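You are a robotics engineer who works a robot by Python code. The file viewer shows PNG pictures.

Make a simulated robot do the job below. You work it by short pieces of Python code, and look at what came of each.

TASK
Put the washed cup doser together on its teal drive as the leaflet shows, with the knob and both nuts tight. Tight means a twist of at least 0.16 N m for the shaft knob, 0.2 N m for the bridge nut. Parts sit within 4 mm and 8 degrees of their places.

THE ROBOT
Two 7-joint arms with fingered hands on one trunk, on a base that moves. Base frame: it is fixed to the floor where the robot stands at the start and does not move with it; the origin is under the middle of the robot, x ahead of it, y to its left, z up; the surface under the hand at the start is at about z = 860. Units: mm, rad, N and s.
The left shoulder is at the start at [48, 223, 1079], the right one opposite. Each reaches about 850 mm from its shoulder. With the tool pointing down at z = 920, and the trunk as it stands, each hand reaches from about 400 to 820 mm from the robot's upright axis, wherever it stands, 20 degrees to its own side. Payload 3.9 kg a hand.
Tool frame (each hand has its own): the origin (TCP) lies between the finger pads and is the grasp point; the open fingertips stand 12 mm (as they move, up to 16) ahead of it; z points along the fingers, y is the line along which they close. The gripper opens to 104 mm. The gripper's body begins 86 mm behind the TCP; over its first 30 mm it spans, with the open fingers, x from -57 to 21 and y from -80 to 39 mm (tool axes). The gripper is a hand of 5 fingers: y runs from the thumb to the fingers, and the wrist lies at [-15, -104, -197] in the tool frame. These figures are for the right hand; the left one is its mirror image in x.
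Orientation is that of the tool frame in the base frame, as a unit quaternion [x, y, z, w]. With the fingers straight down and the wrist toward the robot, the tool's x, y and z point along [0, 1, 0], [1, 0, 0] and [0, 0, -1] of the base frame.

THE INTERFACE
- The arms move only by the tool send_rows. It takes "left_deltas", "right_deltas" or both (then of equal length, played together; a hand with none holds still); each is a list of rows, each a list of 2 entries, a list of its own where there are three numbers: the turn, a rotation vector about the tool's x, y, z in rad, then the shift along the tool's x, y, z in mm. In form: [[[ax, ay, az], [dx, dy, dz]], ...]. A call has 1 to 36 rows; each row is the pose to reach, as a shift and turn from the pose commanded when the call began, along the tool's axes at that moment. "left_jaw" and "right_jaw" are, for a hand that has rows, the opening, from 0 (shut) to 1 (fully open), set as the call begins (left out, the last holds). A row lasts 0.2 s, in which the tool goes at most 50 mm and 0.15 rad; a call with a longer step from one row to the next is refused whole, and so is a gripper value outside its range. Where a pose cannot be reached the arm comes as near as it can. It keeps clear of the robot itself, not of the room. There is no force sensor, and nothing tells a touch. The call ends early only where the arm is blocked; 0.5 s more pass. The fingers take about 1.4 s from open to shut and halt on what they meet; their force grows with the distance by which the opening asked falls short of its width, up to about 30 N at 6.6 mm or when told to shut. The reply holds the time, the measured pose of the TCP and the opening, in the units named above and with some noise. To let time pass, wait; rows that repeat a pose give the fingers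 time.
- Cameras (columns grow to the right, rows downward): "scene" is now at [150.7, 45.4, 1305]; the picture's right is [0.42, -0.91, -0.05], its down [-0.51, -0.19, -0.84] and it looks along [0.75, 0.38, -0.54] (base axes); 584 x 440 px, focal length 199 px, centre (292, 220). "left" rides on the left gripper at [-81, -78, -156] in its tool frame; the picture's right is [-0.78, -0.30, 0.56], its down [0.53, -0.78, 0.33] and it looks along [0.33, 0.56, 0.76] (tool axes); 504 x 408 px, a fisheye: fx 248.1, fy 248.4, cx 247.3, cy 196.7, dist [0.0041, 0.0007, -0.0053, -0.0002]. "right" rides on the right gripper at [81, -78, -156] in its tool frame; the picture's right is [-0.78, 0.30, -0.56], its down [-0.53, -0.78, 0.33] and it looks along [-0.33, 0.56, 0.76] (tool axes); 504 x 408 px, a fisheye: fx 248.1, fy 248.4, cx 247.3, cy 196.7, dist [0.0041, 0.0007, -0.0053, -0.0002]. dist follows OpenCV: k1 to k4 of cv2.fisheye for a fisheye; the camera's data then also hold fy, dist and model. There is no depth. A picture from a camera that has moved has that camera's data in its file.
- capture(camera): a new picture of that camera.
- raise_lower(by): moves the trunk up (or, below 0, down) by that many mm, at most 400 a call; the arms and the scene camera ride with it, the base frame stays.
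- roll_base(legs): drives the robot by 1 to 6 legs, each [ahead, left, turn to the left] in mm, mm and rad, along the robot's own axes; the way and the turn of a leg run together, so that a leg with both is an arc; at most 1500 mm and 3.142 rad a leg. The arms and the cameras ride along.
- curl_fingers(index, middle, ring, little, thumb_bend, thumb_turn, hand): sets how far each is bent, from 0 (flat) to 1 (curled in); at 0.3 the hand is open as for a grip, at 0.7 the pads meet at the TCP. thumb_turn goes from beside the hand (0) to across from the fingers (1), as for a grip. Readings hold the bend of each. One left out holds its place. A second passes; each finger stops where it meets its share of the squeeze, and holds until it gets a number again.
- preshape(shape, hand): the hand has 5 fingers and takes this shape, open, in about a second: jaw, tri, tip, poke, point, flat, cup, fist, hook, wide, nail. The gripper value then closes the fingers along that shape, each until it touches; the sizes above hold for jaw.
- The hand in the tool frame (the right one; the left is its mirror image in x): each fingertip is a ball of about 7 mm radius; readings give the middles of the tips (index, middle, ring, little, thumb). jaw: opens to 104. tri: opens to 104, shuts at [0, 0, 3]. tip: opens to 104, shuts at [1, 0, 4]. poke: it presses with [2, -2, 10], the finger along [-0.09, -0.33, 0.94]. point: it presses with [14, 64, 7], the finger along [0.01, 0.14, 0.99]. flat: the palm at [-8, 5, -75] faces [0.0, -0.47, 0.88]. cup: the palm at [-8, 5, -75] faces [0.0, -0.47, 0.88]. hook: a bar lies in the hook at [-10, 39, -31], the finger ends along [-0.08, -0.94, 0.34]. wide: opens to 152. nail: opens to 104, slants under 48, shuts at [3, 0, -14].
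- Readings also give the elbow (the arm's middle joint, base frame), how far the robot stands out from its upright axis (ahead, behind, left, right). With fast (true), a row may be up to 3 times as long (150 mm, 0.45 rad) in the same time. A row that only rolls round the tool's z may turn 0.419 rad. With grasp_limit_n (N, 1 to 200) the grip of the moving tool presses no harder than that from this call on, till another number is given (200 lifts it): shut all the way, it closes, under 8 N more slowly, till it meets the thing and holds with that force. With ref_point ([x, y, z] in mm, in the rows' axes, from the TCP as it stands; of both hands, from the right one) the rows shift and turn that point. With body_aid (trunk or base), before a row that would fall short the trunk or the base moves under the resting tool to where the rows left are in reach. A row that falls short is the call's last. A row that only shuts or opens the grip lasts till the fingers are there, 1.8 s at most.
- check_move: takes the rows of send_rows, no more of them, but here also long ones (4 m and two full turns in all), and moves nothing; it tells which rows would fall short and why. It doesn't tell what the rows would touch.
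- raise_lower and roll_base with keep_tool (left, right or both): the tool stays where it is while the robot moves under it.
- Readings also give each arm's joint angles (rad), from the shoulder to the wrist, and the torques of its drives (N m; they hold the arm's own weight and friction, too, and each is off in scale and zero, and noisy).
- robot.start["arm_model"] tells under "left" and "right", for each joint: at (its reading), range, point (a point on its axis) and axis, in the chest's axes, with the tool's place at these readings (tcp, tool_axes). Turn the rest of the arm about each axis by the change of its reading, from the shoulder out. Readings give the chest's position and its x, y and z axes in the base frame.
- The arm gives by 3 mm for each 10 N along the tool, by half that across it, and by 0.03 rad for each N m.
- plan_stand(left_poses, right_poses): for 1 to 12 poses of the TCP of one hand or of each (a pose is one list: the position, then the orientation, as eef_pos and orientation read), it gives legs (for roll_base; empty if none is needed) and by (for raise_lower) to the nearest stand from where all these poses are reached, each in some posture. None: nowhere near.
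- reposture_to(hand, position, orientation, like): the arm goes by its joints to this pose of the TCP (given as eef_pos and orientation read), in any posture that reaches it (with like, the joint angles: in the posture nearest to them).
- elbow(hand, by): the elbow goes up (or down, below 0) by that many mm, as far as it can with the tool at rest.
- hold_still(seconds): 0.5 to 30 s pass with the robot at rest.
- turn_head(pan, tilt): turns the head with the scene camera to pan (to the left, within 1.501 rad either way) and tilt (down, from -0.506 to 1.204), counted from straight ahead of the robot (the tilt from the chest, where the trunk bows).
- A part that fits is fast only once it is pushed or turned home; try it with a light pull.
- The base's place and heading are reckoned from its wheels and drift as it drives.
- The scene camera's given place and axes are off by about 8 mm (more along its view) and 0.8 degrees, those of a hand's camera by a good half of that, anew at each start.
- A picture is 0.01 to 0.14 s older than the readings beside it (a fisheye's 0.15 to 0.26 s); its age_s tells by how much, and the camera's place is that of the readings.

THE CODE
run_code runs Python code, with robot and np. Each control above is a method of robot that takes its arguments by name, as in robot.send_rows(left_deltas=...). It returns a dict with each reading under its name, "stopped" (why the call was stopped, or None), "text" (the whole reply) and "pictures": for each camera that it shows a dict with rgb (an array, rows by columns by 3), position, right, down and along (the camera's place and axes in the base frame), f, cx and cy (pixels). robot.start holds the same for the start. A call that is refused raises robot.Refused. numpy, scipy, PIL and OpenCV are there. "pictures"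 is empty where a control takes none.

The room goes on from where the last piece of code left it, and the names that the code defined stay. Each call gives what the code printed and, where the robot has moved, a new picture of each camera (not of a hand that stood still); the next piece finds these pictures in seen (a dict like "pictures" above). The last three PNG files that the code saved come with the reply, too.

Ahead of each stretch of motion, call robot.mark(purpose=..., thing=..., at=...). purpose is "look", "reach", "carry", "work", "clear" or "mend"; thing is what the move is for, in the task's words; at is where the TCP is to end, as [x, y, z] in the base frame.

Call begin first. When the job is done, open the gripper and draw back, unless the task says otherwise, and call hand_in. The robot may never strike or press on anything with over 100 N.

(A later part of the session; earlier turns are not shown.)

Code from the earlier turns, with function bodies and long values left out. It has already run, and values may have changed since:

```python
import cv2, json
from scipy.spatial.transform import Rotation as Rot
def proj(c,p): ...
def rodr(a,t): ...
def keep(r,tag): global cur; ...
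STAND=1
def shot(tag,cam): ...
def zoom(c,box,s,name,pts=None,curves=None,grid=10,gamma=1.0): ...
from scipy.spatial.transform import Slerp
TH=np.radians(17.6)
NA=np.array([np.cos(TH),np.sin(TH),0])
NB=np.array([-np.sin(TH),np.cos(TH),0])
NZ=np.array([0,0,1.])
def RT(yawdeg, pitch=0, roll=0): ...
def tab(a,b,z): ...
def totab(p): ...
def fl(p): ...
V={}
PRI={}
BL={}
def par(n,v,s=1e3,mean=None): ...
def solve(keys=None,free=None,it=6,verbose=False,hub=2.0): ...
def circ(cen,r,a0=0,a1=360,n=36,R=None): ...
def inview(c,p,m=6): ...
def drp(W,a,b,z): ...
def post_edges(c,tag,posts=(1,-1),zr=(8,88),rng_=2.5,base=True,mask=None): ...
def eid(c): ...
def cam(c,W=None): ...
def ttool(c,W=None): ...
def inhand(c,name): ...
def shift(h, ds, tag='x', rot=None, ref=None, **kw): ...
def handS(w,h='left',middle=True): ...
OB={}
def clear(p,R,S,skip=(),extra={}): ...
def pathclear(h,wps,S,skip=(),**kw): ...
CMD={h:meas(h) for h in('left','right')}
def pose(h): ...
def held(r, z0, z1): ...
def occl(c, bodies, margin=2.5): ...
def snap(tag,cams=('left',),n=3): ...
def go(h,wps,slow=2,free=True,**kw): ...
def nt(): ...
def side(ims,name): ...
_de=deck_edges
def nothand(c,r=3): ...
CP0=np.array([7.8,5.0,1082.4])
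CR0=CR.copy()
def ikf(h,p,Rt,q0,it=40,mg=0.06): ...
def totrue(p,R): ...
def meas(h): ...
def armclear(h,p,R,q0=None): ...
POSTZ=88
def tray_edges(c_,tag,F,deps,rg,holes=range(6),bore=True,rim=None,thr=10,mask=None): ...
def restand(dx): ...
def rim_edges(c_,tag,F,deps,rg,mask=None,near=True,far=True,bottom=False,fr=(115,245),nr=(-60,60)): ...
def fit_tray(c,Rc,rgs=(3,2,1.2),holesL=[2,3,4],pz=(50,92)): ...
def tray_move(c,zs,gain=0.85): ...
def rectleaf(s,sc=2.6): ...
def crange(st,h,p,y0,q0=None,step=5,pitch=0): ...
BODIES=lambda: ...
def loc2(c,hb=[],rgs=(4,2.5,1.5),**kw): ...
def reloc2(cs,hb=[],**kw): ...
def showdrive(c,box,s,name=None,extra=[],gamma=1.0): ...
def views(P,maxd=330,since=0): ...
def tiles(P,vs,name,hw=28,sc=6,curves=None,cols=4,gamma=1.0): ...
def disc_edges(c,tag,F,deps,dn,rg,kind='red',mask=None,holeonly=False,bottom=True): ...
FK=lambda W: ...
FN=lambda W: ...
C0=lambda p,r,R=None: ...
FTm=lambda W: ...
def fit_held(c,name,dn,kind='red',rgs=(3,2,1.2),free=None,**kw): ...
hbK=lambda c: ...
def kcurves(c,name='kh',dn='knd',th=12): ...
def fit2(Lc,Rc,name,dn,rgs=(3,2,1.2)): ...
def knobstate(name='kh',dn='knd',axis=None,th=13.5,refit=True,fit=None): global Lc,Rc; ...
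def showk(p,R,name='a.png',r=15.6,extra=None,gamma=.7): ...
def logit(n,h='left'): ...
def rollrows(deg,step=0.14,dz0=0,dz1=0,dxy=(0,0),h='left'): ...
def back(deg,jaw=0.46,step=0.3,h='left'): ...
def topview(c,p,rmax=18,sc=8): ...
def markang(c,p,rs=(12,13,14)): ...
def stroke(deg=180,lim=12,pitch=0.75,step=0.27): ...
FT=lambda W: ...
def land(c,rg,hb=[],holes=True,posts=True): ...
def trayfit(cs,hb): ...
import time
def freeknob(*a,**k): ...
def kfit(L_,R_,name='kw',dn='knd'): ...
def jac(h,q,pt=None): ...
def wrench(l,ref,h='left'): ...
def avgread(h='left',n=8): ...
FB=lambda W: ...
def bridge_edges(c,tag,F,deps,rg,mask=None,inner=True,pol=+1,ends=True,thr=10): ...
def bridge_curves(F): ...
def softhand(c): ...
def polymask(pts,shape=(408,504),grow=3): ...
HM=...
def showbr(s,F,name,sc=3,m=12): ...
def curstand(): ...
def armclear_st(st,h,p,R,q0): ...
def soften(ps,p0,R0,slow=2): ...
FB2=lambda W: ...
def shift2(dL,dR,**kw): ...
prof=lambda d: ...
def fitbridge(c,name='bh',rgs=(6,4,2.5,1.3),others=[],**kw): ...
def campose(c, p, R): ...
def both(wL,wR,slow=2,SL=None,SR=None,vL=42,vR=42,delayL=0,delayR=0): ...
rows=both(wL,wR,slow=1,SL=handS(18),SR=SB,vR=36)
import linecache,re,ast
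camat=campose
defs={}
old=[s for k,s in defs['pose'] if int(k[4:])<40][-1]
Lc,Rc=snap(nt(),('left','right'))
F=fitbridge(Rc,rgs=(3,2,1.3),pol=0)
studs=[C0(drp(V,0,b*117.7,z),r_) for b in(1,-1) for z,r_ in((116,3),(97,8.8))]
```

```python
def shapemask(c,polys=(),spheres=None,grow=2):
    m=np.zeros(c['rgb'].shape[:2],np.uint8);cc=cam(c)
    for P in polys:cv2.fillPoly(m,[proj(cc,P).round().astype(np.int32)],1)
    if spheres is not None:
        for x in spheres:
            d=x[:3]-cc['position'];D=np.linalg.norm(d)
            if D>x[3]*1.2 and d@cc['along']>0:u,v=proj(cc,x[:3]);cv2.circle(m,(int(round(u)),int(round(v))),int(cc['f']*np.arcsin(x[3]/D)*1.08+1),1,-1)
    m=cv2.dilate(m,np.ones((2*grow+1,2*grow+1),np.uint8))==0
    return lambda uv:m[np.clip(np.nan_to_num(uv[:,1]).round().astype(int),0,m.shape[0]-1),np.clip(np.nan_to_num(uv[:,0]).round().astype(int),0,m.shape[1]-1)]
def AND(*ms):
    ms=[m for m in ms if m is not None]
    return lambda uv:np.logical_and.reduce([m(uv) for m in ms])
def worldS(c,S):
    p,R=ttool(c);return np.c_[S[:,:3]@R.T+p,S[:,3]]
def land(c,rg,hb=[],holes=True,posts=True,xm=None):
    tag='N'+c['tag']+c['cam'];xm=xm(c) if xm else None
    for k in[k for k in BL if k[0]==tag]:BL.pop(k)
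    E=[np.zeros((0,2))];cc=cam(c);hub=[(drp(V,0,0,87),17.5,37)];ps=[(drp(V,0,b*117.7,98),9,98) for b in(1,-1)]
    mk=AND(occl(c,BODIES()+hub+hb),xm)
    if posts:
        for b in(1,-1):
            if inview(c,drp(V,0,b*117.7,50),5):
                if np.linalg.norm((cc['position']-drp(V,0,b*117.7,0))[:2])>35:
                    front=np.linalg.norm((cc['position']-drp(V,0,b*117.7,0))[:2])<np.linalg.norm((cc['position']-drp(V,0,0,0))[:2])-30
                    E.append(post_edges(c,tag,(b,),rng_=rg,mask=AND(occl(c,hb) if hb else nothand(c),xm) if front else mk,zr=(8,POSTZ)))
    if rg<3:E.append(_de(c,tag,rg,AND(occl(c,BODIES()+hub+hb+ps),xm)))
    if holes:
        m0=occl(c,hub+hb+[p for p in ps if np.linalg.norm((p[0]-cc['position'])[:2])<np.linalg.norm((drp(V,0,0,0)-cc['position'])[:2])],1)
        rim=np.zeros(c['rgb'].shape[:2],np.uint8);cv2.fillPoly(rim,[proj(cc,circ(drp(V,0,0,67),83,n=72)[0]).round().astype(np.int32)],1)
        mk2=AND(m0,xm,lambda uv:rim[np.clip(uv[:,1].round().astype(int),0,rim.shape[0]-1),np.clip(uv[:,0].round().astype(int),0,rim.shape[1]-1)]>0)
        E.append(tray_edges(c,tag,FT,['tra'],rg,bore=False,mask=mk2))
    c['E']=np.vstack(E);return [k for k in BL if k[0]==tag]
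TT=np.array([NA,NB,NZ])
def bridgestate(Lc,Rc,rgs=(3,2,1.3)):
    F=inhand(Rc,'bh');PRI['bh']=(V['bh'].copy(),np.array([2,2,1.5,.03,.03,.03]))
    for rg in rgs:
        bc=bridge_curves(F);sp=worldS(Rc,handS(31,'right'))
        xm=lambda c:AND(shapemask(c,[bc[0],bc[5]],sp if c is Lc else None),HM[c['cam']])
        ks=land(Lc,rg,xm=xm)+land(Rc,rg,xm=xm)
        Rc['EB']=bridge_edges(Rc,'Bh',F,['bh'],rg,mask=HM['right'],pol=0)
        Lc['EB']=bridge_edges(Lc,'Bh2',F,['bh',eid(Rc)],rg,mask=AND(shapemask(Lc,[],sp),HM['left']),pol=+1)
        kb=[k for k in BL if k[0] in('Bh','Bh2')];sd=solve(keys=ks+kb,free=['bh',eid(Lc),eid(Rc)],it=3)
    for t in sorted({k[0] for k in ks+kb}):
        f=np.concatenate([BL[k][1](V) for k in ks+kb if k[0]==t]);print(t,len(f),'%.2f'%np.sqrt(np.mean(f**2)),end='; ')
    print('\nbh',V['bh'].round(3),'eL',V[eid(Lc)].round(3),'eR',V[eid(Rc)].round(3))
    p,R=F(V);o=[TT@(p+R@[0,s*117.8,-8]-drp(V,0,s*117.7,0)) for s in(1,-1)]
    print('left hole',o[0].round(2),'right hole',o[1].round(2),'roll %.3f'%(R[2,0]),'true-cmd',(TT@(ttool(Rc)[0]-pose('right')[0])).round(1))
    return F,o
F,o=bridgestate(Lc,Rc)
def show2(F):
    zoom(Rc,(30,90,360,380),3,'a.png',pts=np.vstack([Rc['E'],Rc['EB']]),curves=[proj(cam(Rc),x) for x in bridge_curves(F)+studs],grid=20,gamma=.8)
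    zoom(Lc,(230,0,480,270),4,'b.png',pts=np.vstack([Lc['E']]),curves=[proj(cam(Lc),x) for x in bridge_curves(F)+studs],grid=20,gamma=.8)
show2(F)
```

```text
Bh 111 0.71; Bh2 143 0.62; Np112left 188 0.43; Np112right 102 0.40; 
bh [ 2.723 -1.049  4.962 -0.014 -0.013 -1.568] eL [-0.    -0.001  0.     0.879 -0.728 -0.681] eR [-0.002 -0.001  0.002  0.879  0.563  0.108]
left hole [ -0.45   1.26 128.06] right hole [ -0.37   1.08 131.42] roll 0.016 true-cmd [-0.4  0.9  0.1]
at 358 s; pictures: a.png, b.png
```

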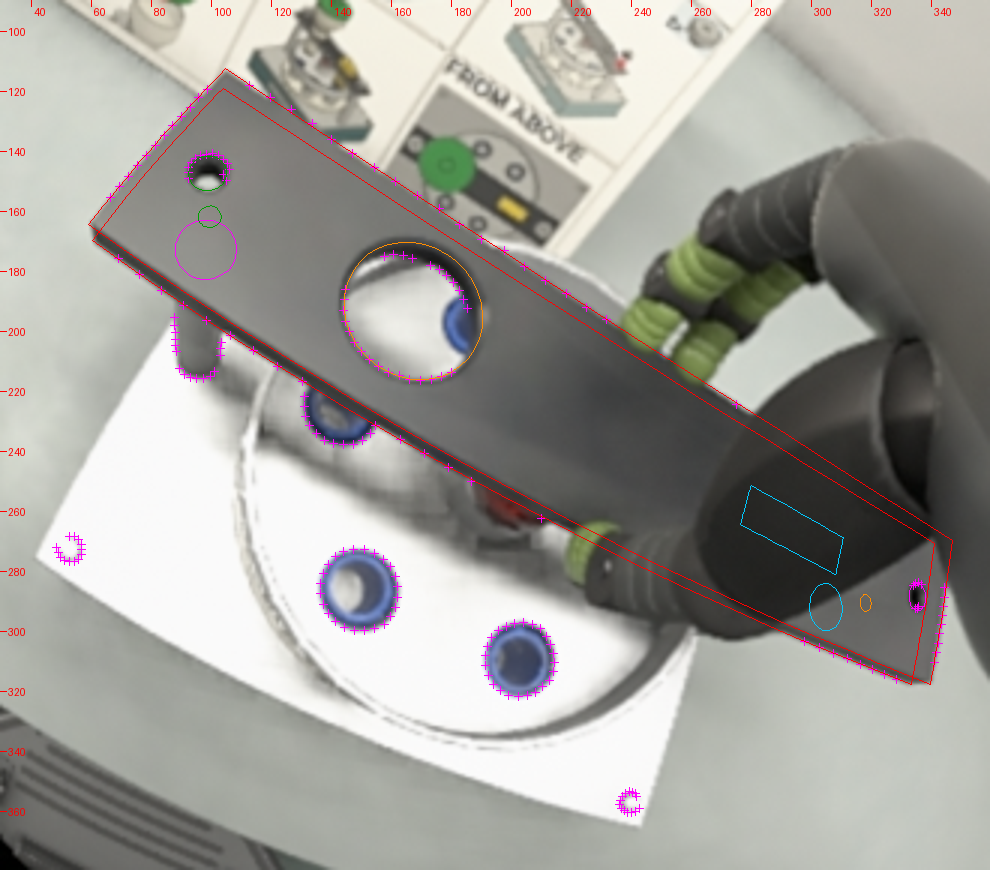

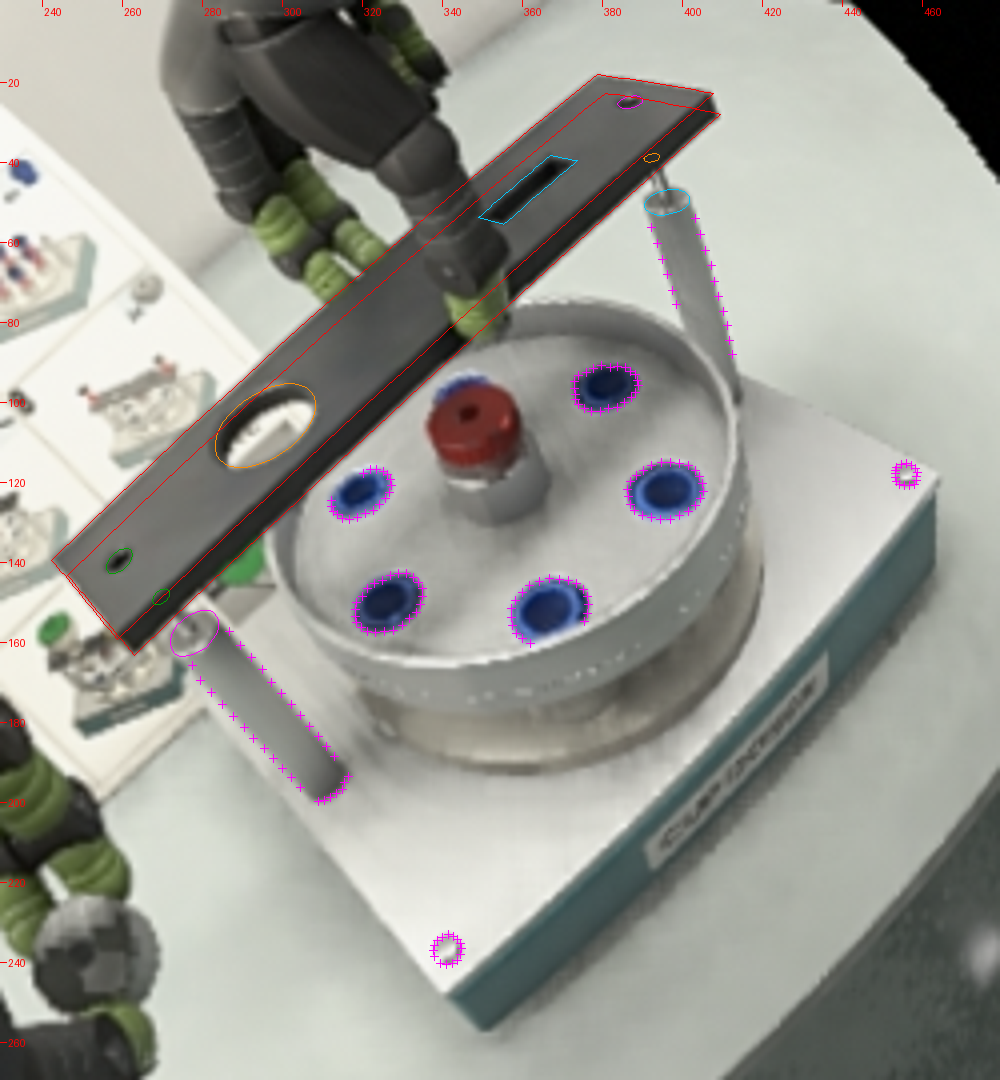

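```python
d=0.3*NA-1.0*NB-11.0*NZ;w=0.012*NA
shift('right',[d*[.8,.8,.45],d*[1,1,.85],d],rot=[w*.6,w,w],free=True)
time.sleep(.4);Lc,Rc=snap(nt(),('left','right'));F,o=bridgestate(Lc,Rc);logit('b','right')
cvs=bridge_curves(F)+studs
side([zoom(Rc,(70,115,130,190),8,None,curves=[proj(cam(Rc),x) for x in cvs],gamma=.7),zoom(Rc,(305,260,355,335),8,None,curves=[proj(cam(Rc),x) for x in cvs],gamma=.7)],'a.png')
```

```text
right tab [   1.8   -3.6 1045.1] yaw -0.4 err [ 0.7 -0.5  0.1] rot [-0.001 -0.002 -0.003] gap 43.5 t 358.9
Bh 111 0.70; Bh2 138 0.71; Np113left 175 0.42; Np113right 92 0.49; 
bh [ 2.699 -1.047  5.024 -0.013 -0.013 -1.567] eL [-0.001 -0.001  0.     1.173 -0.646 -0.574] eR [ 0.     0.     0.003 -0.271  1.507  2.128]
left hole [ -0.76  -0.58 120.62] right hole [ -0.56  -0.78 120.79] roll 0.014 true-cmd [-1.1 -0.   2. ]
b tau [14.31, 0.58, 6.28, -3.46, -1.06, -0.34, 0.21] q [2.04, 0.54, -1.43, 1.83, -1.85, 1.61, -1.85] allow [2.094, -0.873]
at 359 s; pictures: scene, right, a.png
```

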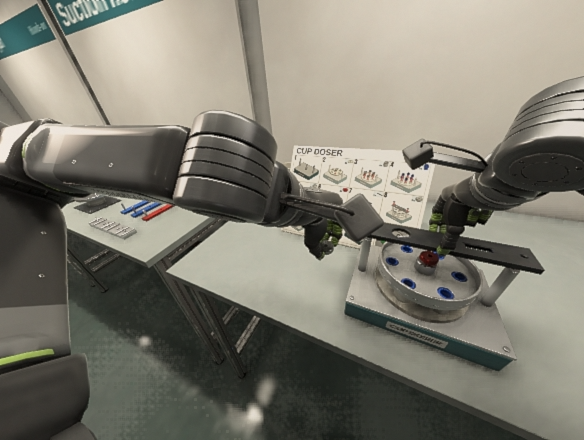

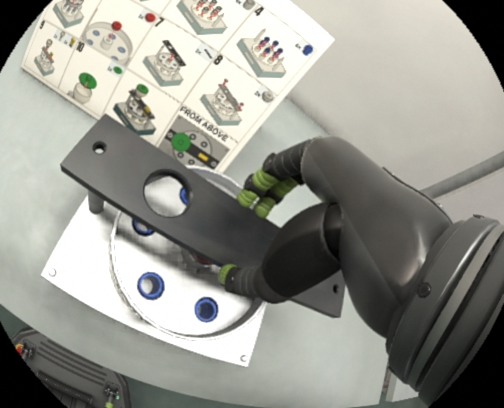

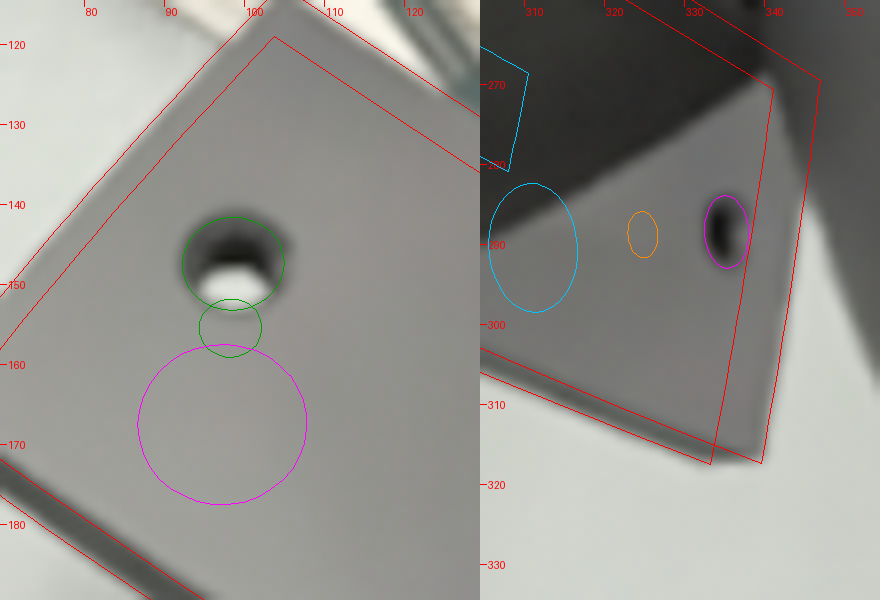

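```python
d=0.55*NA+0.5*NB-11.0*NZ
shift('right',[d*[1,1,.25],d*[1,1,.5],d*[1,1,.78],d])
time.sleep(.4);Lc,Rc=snap(nt(),('left','right'));F,o=bridgestate(Lc,Rc);logit('b','right')
cvs=bridge_curves(F)+studs
side([zoom(Rc,(70,115,130,190),8,None,gamma=.7),zoom(Rc,(305,260,355,335),8,None,gamma=.7)],'a.png')
zoom(Lc,(230,10,430,190),5,'b.png',gamma=.7);
```

```text
right tab [   1.5   -3.1 1034.4] yaw -0.2 err [-0.3 -0.3  0.4] rot [ 0.    -0.002  0.   ] gap 43.5 t 360.0
Bh 122 0.68; Bh2 137 0.47; Np114left 160 0.39; Np114right 88 0.37; 
bh [ 2.723 -1.074  5.044 -0.011 -0.013 -1.568] eL [-0.001 -0.     0.     1.164 -0.856 -0.658] eR [-0.001 -0.001  0.003 -0.311 -0.664  0.336]
left hole [  0.2   -0.34 108.97] right hole [  0.73  -0.54 108.92] roll 0.015 true-cmd [-0.5 -0.3  1.3]
b tau [14.09, -0.07, 6.03, -3.37, -1.12, -0.36, 0.28] q [2.02, 0.54, -1.44, 1.84, -1.87, 1.6, -1.84] allow [2.094, -0.873]
at 360 s; pictures: scene, right, a.png, b.png
```

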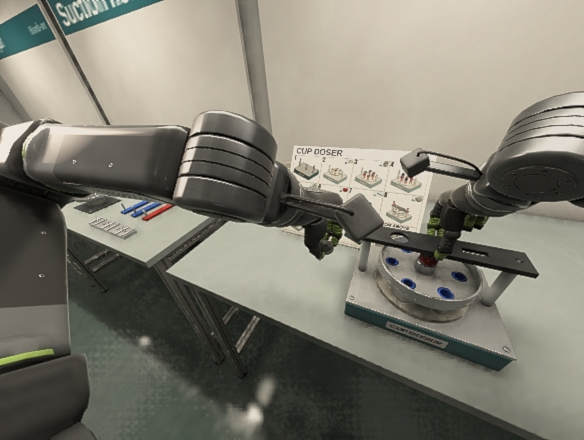

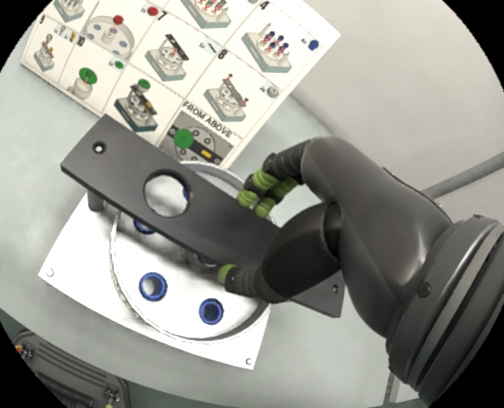

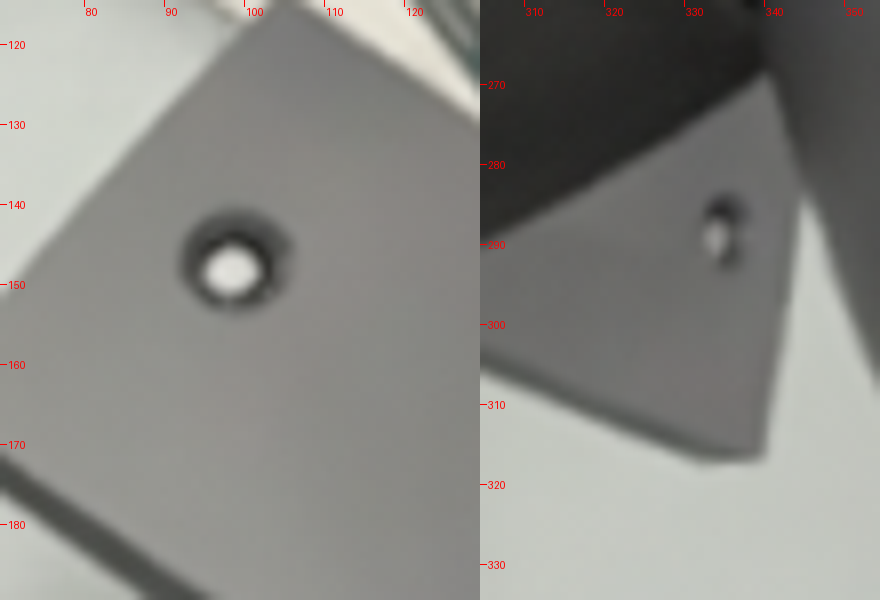

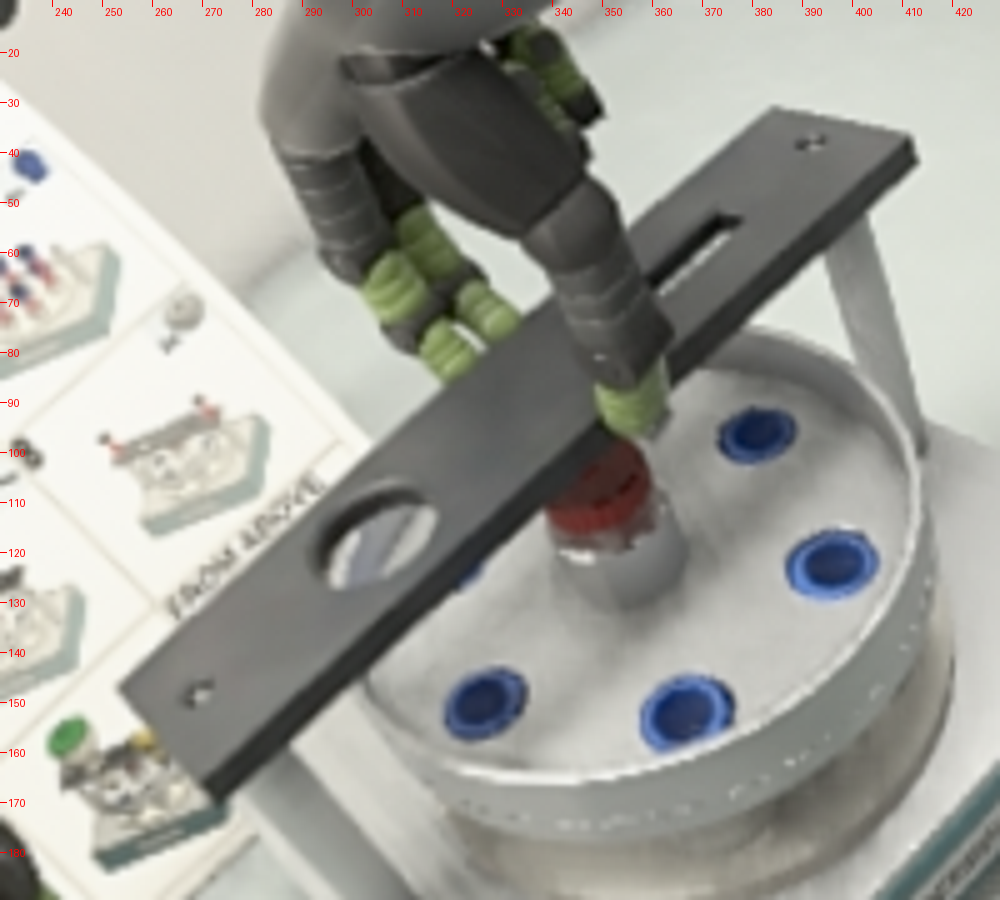

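```python
d=-0.3*NA+0.3*NB-14.0*NZ
shift('right',[d*.3,d*.6,d*.85,d])
time.sleep(.4);Lc,Rc=snap(nt(),('left','right'));F,o=bridgestate(Lc,Rc);logit('b','right')
side([zoom(Rc,(70,115,130,190),8,None,gamma=.7),zoom(Rc,(305,260,355,335),8,None,gamma=.7)],'a.png')
zoom(Lc,(230,10,430,190),5,'b.png',gamma=.7);
```

```text
right tab [   1.    -0.9 1025.3] yaw -0.2 err [-0.5  1.5  5.3] rot [ 0.001 -0.005  0.   ] gap 43.9 t 361.1
Bh 109 0.66; Bh2 123 0.62; Np115left 153 0.40; Np115right 90 0.38; 
bh [ 2.875 -1.16   4.307 -0.009 -0.016 -1.57 ] eL [-0.002 -0.001  0.     1.309 -0.973  0.181] eR [-0.    -0.001  0.002 -0.085 -0.459 -1.067]
left hole [ 0.87  0.4  99.27] right hole [ 0.67  0.21 99.94] roll 0.015 true-cmd [0.2 0.  5.2]
b tau [10.47, -0.19, 3.13, -3.17, -0.46, 0.19, 0.18] q [2.0, 0.55, -1.45, 1.86, -1.89, 1.58, -1.83] allow [2.269, -0.873]
at 361 s; pictures: scene, right, a.png, b.png
```

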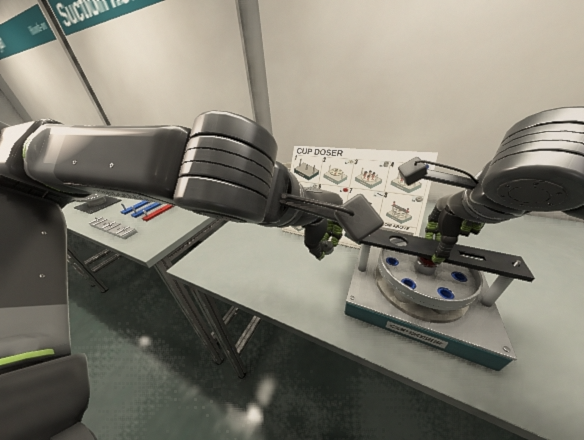

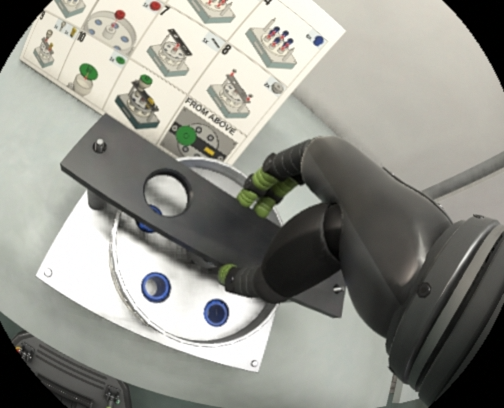

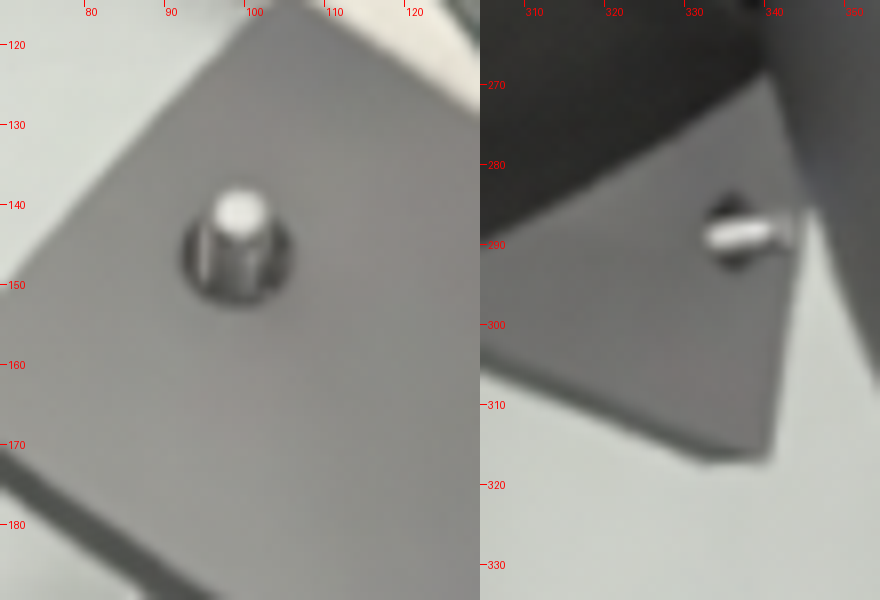

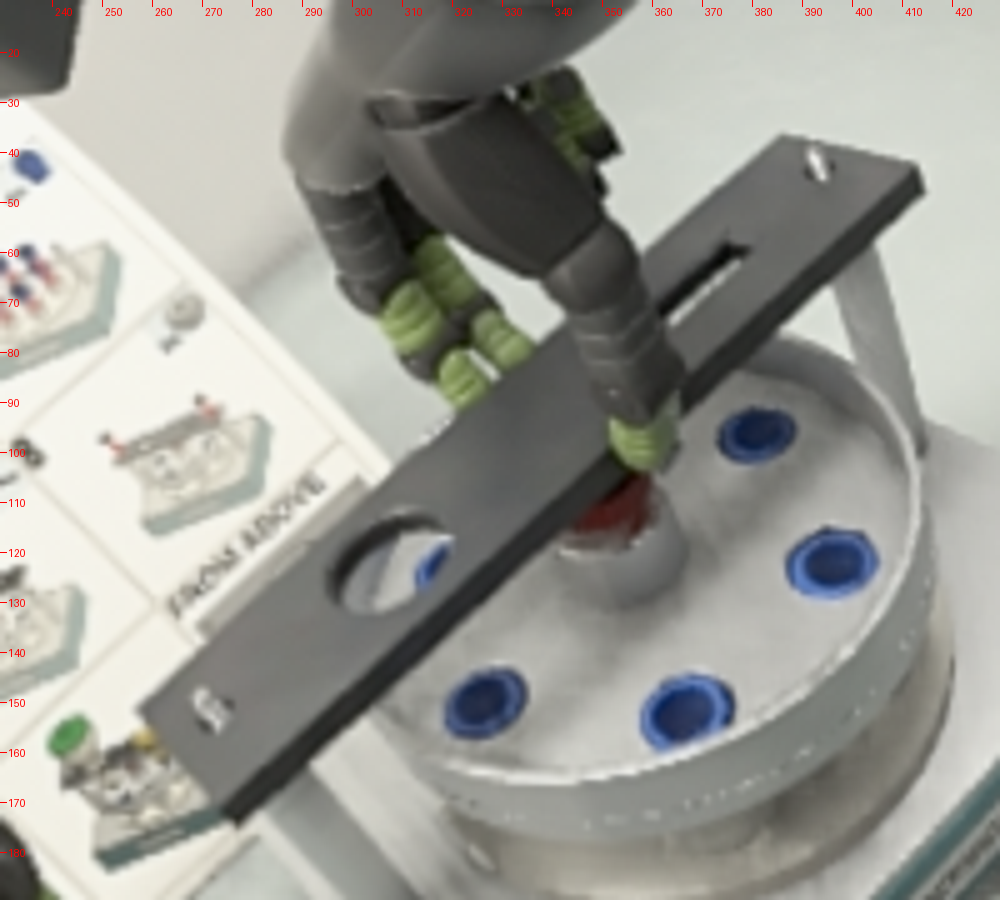

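```python
OB['bridge']=('b',drp(V,0,0,103),rodr(NZ,V['dr'][3]),np.array([26,133,4.5]))
STC=(-380,290,-45);stA=curstand()
def sframe(st):return tab(st[0],st[1],0),rodr(NZ,TH+np.radians(st[2]))
def carry(p,R,s0,s1):
    o0,R0=sframe(s0);o1,R1=sframe(s1);M=R1@R0.T;return o1+M@(p-o0),M@R
def rollpath(s0,s1,n=12):
    # constant twist arc
    th=np.radians(s1[2]-s0[2]);d=np.array(s1[:2])-np.array(s0[:2]);out=[]
    for t in np.linspace(0,1,n):
        k=np.sin(th*t/2)/np.sin(th/2);a=th*(t-1)/2;x=np.array(s0[:2])+k*np.array([[np.cos(a),-np.sin(a)],[np.sin(a),np.cos(a)]])@d
        out.append((x[0],x[1],s0[2]+np.degrees(th)*t))
    return out
RP=rollpath(stA,STC);SRo=handS(40,'right');qR=np.array(cur['right_joint angles'])
oC,RC_=sframe(STC);cpC=oC+RC_@CP0;crC=RC_@CR0
HMo=polymask([[(210,285),(220,276),(240,279),(258,268),(266,240),(292,210),(240,195),(240,180),(268,150),(312,135),(345,135),(450,215),(504,215),(504,408),(395,408),(385,340),(360,320),(342,266),(312,290),(285,306),(246,312),(222,306),(211,300)]],grow=10)
rng=np.random.default_rng(0);res_=[]
tg=np.array([drp(V,0,-117.7,112),drp(V,0,117.7,112),drp(V,0,60,170),drp(V,0,-60,150),drp(V,0,0,50),drp(V,-89,-126,0)])
for i in range(6000):
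    y,pt,ro=rng.uniform(-50,0),rng.uniform(0,60),rng.uniform(-10,50);R=RT(y,pt,ro)
    cpos=tab(rng.uniform(-300,-190),rng.uniform(-260,-40),rng.uniform(1060,1200));p=cpos-R@np.array([81,-78,-156.])
    cc=camat(Rc,p,R);uv=proj(cc,tg)
    if not(HMo(uv).all() and (uv[:,0]>25).all() and (uv[:,1]>20).all() and (uv[:,1]<390).all() and (np.hypot(uv[:,0]-247,uv[:,1]-197)<235).all()):continue
    X=SRo[:,:3]@R.T+p;dpost=min((np.linalg.norm((X-drp(V,0,b,0))[:,:2],axis=1)-SRo[:,3]-np.where(X[:,2]+SRo[:,3]>1090,160,85)).min() for b in(-117.7,117.7))
    if dpost<25:continue
    q,e,_=ikf('right',crC.T@(p-cpC),crC.T@R,qR,60,0.15)
    if e>4e-3:continue
    m=min(clear(*carry(p,R,STC,s),SRo)[0] for s in RP[::2])
    if m<28:continue
    d=tg[0]-cpos;el=np.degrees(np.arcsin(-d[2]/np.linalg.norm(d)));dl=np.linalg.norm(tg[1]-cpos)
    res_.append((np.linalg.norm(d)+.5*dl+3*abs(el-15),round(np.linalg.norm(d)),round(dl),round(el),round(m),round(dpost),np.round([y,pt,ro]).tolist(),totab(p).round().tolist(),totab(cpos).round().tolist(),uv[:2].round().tolist(),q.round(1).tolist()))
res_.sort(key=lambda t:t[0]);print(len(res_))
for x in res_[:8]:print(x[1:])
```

```text
0
at 361 s; pictures: none, as the robot has not moved
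```

```python
def search(tg,N=12000,roll=True):
    rng=np.random.default_rng(1);res_=[];cnt=[0]*5
    for i in range(N):
        y,pt,ro=rng.uniform(-60,10),rng.uniform(0,70),rng.uniform(-30,60);R=RT(y,pt,ro)
        cpos=tab(rng.uniform(-330,-170),rng.uniform(-330,-20),rng.uniform(1040,1230));p=cpos-R@np.array([81,-78,-156.])
        cc=camat(Rc,p,R);uv=proj(cc,tg);cnt[0]+=1
        if not(HMo(uv).all() and (uv[:,0]>20).all() and (uv[:,1]>15).all() and (uv[:,1]<390).all() and (np.hypot(uv[:,0]-247,uv[:,1]-197)<245).all()):continue
        cnt[1]+=1
        X=SRo[:,:3]@R.T+p;dpost=min((np.linalg.norm((X-drp(V,0,b,0))[:,:2],axis=1)-SRo[:,3]-np.where(X[:,2]+SRo[:,3]>1100,158,85)).min() for b in(-117.7,117.7))
        if dpost<20:continue
        cnt[2]+=1
        q,e,_=ikf('right',crC.T@(p-cpC),crC.T@R,qR,50,0.1)
        if e>4e-3:continue
        cnt[3]+=1
        m=min(clear(*carry(p,R,STC,s),SRo)[0] for s in RP[::2])
        if m<25 and roll:continue
        cnt[4]+=1
        d=tg[0]-cpos;el=np.degrees(np.arcsin(-d[2]/np.linalg.norm(d)));dl=np.linalg.norm(tg[1]-cpos)
        res_.append((np.linalg.norm(d)+.5*dl+3*abs(el-15),round(np.linalg.norm(d)),round(dl),round(el),round(m),round(dpost),np.round([y,pt,ro]).tolist(),totab(p).round().tolist(),totab(cpos).round().tolist(),uv[:2].round().tolist(),q.round(1).tolist()))
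    res_.sort(key=lambda t:t[0]);print(cnt)
    for x in res_[:8]:print(x[1:])
    return res_
res_=search(tg[:5],roll=False)
print([x[1:] for x in res_ if x[4]>25][:6])
```

```text
[12000, 1272, 373, 136, 136]
(273, 364, 20, -16, 26, [-17.0, 2.0, 44.0], [-161.0, -100.0, 955.0], [-256.0, -122.0, 1120.0], [[253.0, 59.0], [73.0, 104.0]], [1.4, 1.2, -1.3, 2.0, -1.2, 0.8, -2.7])
(304, 338, 17, -11, 43, [-17.0, 9.0, 45.0], [-168.0, -27.0, 958.0], [-282.0, -46.0, 1112.0], [[320.0, 72.0], [127.0, 97.0]], [1.4, 1.2, -1.3, 2.3, -1.5, 0.6, -2.4])
(296, 349, 18, -12, 23, [-14.0, 18.0, 26.0], [-155.0, -106.0, 972.0], [-278.0, -72.0, 1116.0], [[265.0, 101.0], [79.0, 75.0]], [1.6, 1.2, -1.3, 2.2, -1.5, 0.6, -2.6])
(281, 380, 12, -16, 34, [-23.0, 3.0, 52.0], [-166.0, -104.0, 928.0], [-274.0, -139.0, 1083.0], [[221.0, 46.0], [60.0, 121.0]], [1.3, 1.2, -1.3, 2.1, -1.1, 0.6, -2.8])
(288, 363, 18, -12, 22, [-41.0, 3.0, 59.0], [-149.0, -89.0, 970.0], [-273.0, -103.0, 1117.0], [[204.0, 101.0], [52.0, 206.0]], [1.4, 1.3, -1.3, 2.3, -1.8, 0.4, -1.8])
(293, 345, 20, -10, 36, [-30.0, 0.0, 60.0], [-156.0, -29.0, 978.0], [-271.0, -70.0, 1126.0], [[274.0, 70.0], [107.0, 163.0]], [1.4, 1.2, -1.2, 2.3, -1.6, 0.5, -2.0])
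(289, 355, 21, -9, 21, [-4.0, 10.0, 33.0], [-162.0, -80.0, 967.0], [-269.0, -90.0, 1127.0], [[315.0, 91.0], [129.0, 69.0]], [1.5, 1.1, -1.2, 2.1, -1.2, 0.8, -2.9])
(283, 365, 22, -14, 24, [-12.0, 9.0, 33.0], [-158.0, -117.0, 970.0], [-263.0, -112.0, 1131.0], [[260.0, 82.0], [79.0, 82.0]], [1.5, 1.2, -1.3, 2.0, -1.2, 0.8, -2.8])
[(329, 367, 18, 32, 85, [-2.0, 7.0, 48.0], [-207.0, 4.0, 973.0], [-307.0, -55.0, 1127.0], [[383.0, 77.0], [205.0, 80.0]], [1.4, 1.2, -1.2, 2.3, -1.0, 0.8, -2.9]), (329, 363, 24, 35, 76, [-9.0, 2.0, 48.0], [-199.0, -1.0, 998.0], [-293.0, -50.0, 1159.0], [[357.0, 79.0], [180.0, 97.0]], [1.4, 1.2, -1.1, 2.3, -1.1, 0.8, -2.5]), (342, 398, 24, 27, 77, [-15.0, 2.0, 48.0], [-213.0, -52.0, 1004.0], [-310.0, -88.0, 1166.0], [[299.0, 79.0], [138.0, 110.0]], [1.5, 1.3, -1.2, 2.2, -1.0, 0.8, -2.6]), (338, 422, 24, 27, 80, [3.0, 2.0, 49.0], [-228.0, -64.0, 1002.0], [-309.0, -134.0, 1162.0], [[341.0, 76.0], [187.0, 85.0]], [1.1, 1.1, -0.7, 2.0, -0.9, 1.2, -2.9]), (322, 483, 8, 51, 25, [3.0, 55.0, 21.0], [-89.0, -283.0, 1035.0], [-277.0, -275.0, 1073.0], [[119.0, 175.0], [21.0, 129.0]], [2.1, 0.9, -2.3, 1.3, -2.5, -0.9, -1.8]), (357, 411, 22, 27, 41, [-39.0, 16.0, 55.0], [-187.0, -99.0, 1033.0], [-329.0, -87.0, 1161.0], [[221.0, 155.0], [77.0, 212.0]], [1.5, 1.5, -1.3, 2.4, -1.7, 0.4, -2.0])]
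at 361 s; pictures: none, as the robot has not moved
```

```python
def score(x):
    R=RT(*x[:3]);cpos=tab(*x[3:]);p=cpos-R@np.array([81,-78,-156.]);cc=camat(Rc,p,R);uv=proj(cc,tg[:5])
    if not(HMo(uv).all() and (uv[:,0]>30).all() and (uv[:,1]>25).all() and (np.hypot(uv[:,0]-247,uv[:,1]-197)<230).all()):return None
    X=SRo[:,:3]@R.T+p;dpost=min((np.linalg.norm((X-drp(V,0,b,0))[:,:2],axis=1)-SRo[:,3]-np.where(X[:,2]+SRo[:,3]>1100,158,85)).min() for b in(-117.7,117.7))
    if dpost<40:return None
    q,e,_=ikf('right',crC.T@(p-cpC),crC.T@R,qR,50,0.18)
    if e>4e-3 or q[5]<0.6:return None
    m=min(clear(*carry(p,R,STC,s),SRo)[0] for s in RP[::2])
    if m<32:return None
    d=tg[0]-cpos;el=np.degrees(np.arcsin(-d[2]/np.linalg.norm(d)));dl=np.linalg.norm(tg[1]-cpos)
    return (np.linalg.norm(d)+.5*dl+2*abs(el-16),round(np.linalg.norm(d)),round(dl),round(el),round(m),round(dpost),np.round(x).tolist(),totab(p).round().tolist(),uv[:2].round().tolist(),q.round(1).tolist(),p,R)
best=None;x0=np.array([-9,3,48,-298,-50,1150.]);rng=np.random.default_rng(2)
for i in range(700):
    x=x0+rng.normal(size=6)*[4,4,4,8,12,10]*(1 if i<400 else .5);s=score(x)
    if s and(best is None or s[0]<best[0]):best=s;x0=x
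print(best[:-2])
RPC=best[-2:];RPA=carry(*RPC,STC,stA);print(totab(RPA[0]).round())
pr,Rr=pose('right')
wR=[(pr+[0,0,40],Rr),(tab(-110,-10,1070),Slerp([0,1],Rot.from_matrix([Rr,RPA[1]]))(.4).as_matrix()),RPA]
pathclear('right',wR,handS(38,'right'));rows=both([pose('left')],wR,slow=0,SL=handS(18),SR=handS(38,'right'));print(len(rows['right_deltas']))
print([armclear('right',*w_) for w_ in wR])
print('left in roll',[('%.0f%s'%clear(*carry(*pose('left'),stA,s),np.vstack([handS(18),held(12,0,13)]))) for s in RP])
```

```text
(np.float64(476.26478461565455), 301, 323, 23, 34, 46, [-8.0, -0.0, 67.0, -263.0, -29.0, 1143.0], [-170.0, 71.0, 1007.0], [[416.0, 50.0], [229.0, 115.0]], [1.3, 1.0, -1.1, 2.3, -1.2, 0.6, -2.3])
[-210.   60. 1007.]
clear 3bridge 17 27 27 30 42 55 51 51 48 40 34 33
apart [62, 83, 88, 89, 99, 109, 116, 117, 109, 106, 104, 102, 102] every row is in reach
13
[((np.float64(180.7069812654225), 'bridge'), array([-185., -301., 1178.]), array([ 2.05,  0.52, -1.42,  1.78, -1.83,  1.63, -1.88]), np.float64(0.0)), ((np.float64(214.68521195034833), 'bridge'), array([-243., -398., 1123.]), array([ 1.89,  0.88, -1.16,  2.12, -1.48,  1.35, -1.88]), np.float64(0.0)), ((np.float64(115.35524422602157), 'bridge'), array([-287., -427., 1003.]), array([ 1.26,  1.02, -1.08,  2.33, -1.19,  0.62, -2.31]), np.float64(0.0))]
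left in roll ['85bridge', '74bridge', '64bridge', '55bridge', '46bridge', '40bridge', '33bridge', '29bridge', '26bridge', '25bridge', '25bridge', '25bridge']
at 361 s; pictures: scene
```

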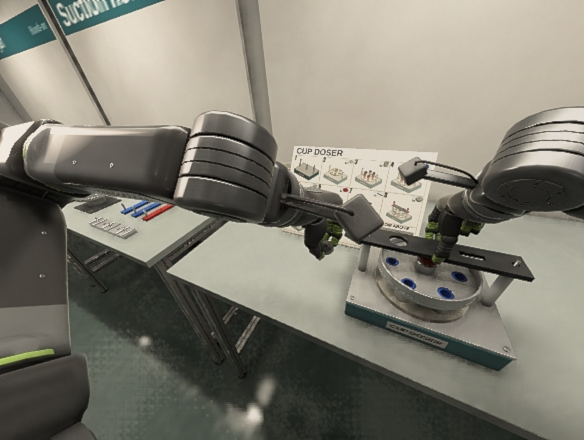

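```python
s=score(np.array([-9,2,57,-277,-42,1146.]));print(s and s[:-2])
if s:RPC=s[-2:]
RPA=carry(*RPC,STC,stA)
robot.mark(purpose='clear',thing='bridge',at=fl(RPA[0]))
r=shift('right',[NZ*2,NZ*4,NZ*5],right_jaw=0.66,free=True)
pr,Rr=pose('right');assert cur['right_finger_gap']>60
wR=[(pr+[0,0,40],Rr),(tab(-110,-10,1072),Slerp([0,1],Rot.from_matrix([Rr,RPA[1]]))(.4).as_matrix()),RPA]
pathclear('right',wR,handS(41,'right'));go('right',wR,slow=0)
time.sleep(.4);Lc,Rc=snap(nt(),('left','right'))
zoom(Lc,(230,10,430,190),5,'b.png',gamma=.7);
```

```text
None
right tab [   0.5   -1.8 1025.7] yaw -0.2 err [-1.1  0.6  0.7] rot [ 0.001 -0.003  0.001] gap 68.6 t 362.2
clear 8bridge 23 31 31 32 42 54 51 50 48 40 34 33
right tab [-210.4   60.3 1008.3] yaw 37.9 err [-0.9  0.6  1.4] rot [0.001 0.003 0.005] gap 70.6 t 366.1
at 366 s; pictures: scene, right, b.png
```

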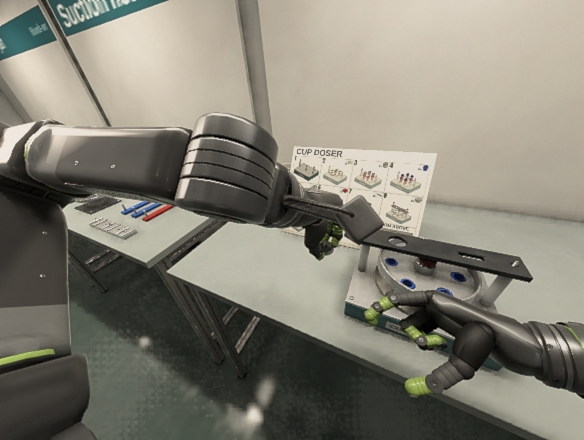

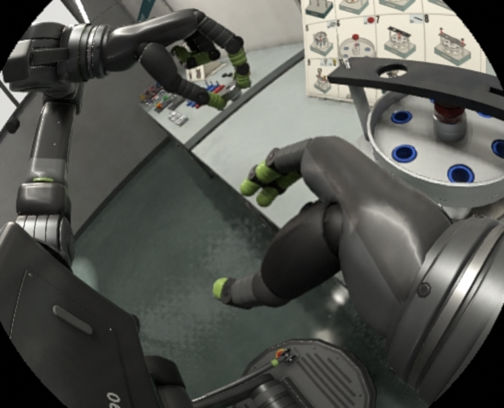

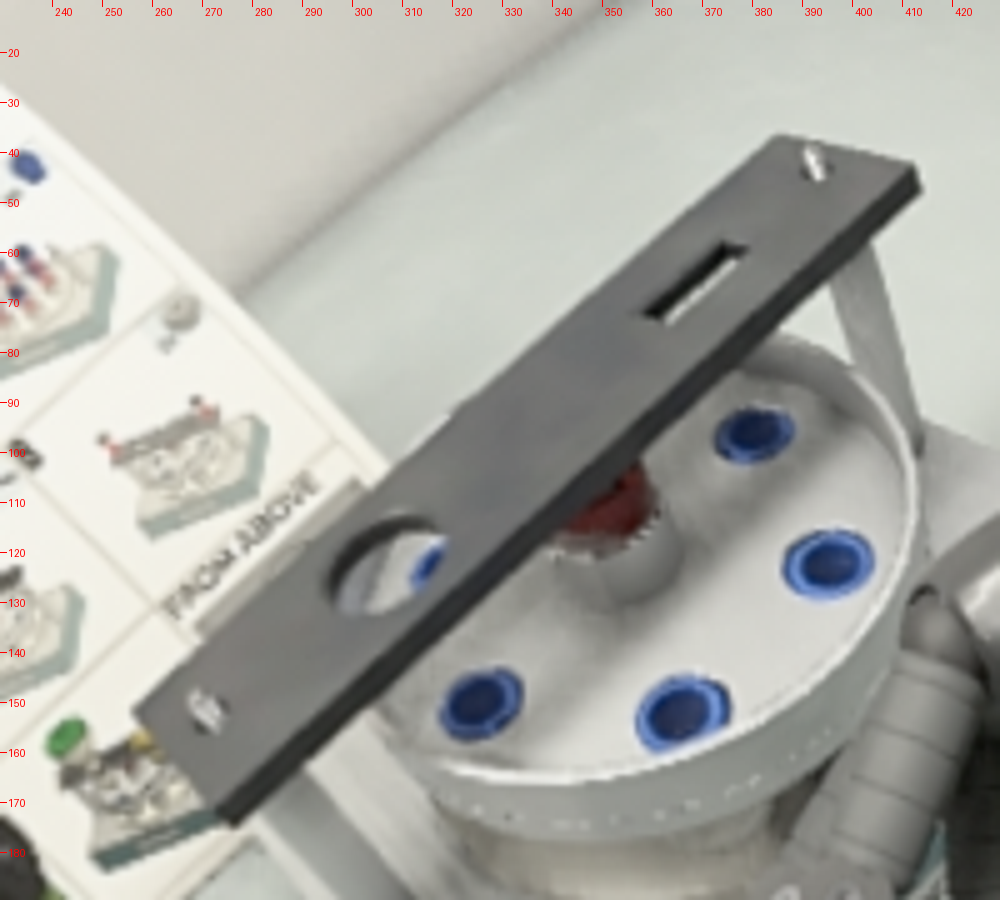

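```python
par('brw',np.r_[drp(V,0,0,107.3),0,0,V['dr'][3]],[1,1,2,.01,.01,.01])
FW=lambda W:(W['brw'][:3],Rot.from_rotvec([W['brw'][3],W['brw'][4],0]).as_matrix()@rodr(NZ,W['brw'][5]))
L116,R116=Lc,Rc;L115,R115=shot('p115','left'),shot('p115','right')
def otherS(c):
    h='right' if c['cam']=='left' else 'left';S=handS(float(np.abs(c[h+'_tips'][4,1])),h);p,R=totrue(c[h+'_p'],c[h+'_R']) if c['stand']==STAND else (None,None)
    return np.c_[S[:,:3]@R.T+p,S[:,3]+3]
HMG=HM['right'];HM['right']=polymask([[(210,285),(220,276),(240,279),(258,268),(266,240),(292,210),(240,208),(238,180),(268,150),(312,135),(345,135),(450,215),(504,215),(504,408),(395,408),(385,340),(360,320),(342,266),(312,290),(285,306),(246,312),(222,306),(211,300)]],grow=3)
def xmB(c):
    bc=bridge_curves(FW);return AND(shapemask(c,[bc[0],bc[5]],otherS(c)),HMG if c is R115 else HM[c['cam']])
def bw_edges(c,rg,hb=[]):
    tag='W'+c['tag']+c['cam']
    for k in[k for k in BL if k[0]==tag]:BL.pop(k)
    mk=AND(shapemask(c,[],otherS(c)),HMG if c is R115 else HM[c['cam']],occl2(c,hb+[(drp(V,0,b*117.7,118),4,12) for b in(1,-1)]))
    c['EB']=bridge_edges(c,tag,FW,['brw'],rg,mask=mk,pol=+1,thr=14)
    return [k for k in BL if k[0]==tag]
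def occl2(c,bodies,margin=2):
    m=np.zeros(c['rgb'].shape[:2],np.uint8);cc=cam(c)
    for p,r_,h_ in bodies:
        uv=np.vstack([proj(cc,circ(p-NZ*d,r_)[0]) for d in(0,h_/2,h_)]);cv2.fillConvexPoly(m,cv2.convexHull(uv.round().astype(np.int32)),1)
    k=int(2*margin+1);m=cv2.dilate(m,np.ones((k,k),np.uint8))==0
    return lambda uv:m[np.clip(uv[:,1].round().astype(int),0,m.shape[0]-1),np.clip(uv[:,0].round().astype(int),0,m.shape[1]-1)]
cs=[L116,R116,L115,R115]
for rg in(3,2,1.3):
    ks=sum([land(c,rg,xm=xmB)+bw_edges(c,rg) for c in cs],[]);sd=solve(keys=ks,free=['brw','brd']+[eid(c) for c in cs],it=3,verbose=True)
print((TT@(V['brw'][:3]-drp(V,0,0,0))).round(2),V['brw'][3:]-[0,0,V['dr'][3]],V['brd'].round(2),[V[eid(c)].round(3) for c in cs])
studs=[C0(drp(V,0,b*117.7,z),r_) for b in(1,-1) for z,r_ in((116,2.5),(107,4.5))]
tiles(drp(V,0,117.7,110),cs,'a.png',hw=16,sc=15,cols=2,curves=studs,gamma=.7);tiles(drp(V,0,-117.7,110),[L116,L115,R115],'b.png',hw=16,sc=15,cols=2,curves=studs,gamma=.7)
zoom(R116,(300,20,504,240),4,'c.png',pts=np.vstack([R116['E'],R116['EB']]),curves=[proj(cam(R116),x) for x in bridge_curves(FW)],gamma=.7);
```

```text
rms 0.5058477692405888 756
rms 0.40636529331449733 831
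rms 0.3796480369776659 830
[  0.59  -0.12 107.75] [ 0.006 -0.012  0.002] [ 26.09 133.3  117.6    3.6   60.68  16.9  -60.    20.     7.     8.47] [array([-0.   ,  0.001,  0.002, -0.357, -0.006, -0.828]), array([-0.001, -0.001, -0.001,  3.316,  1.268, -1.615]), array([-0.001, -0.001,  0.   ,  1.41 , -1.068,  0.215]), array([-0.001, -0.002,  0.003, -0.216, -0.366, -0.923])]
at 366 s; pictures: a.png, b.png, c.png
```

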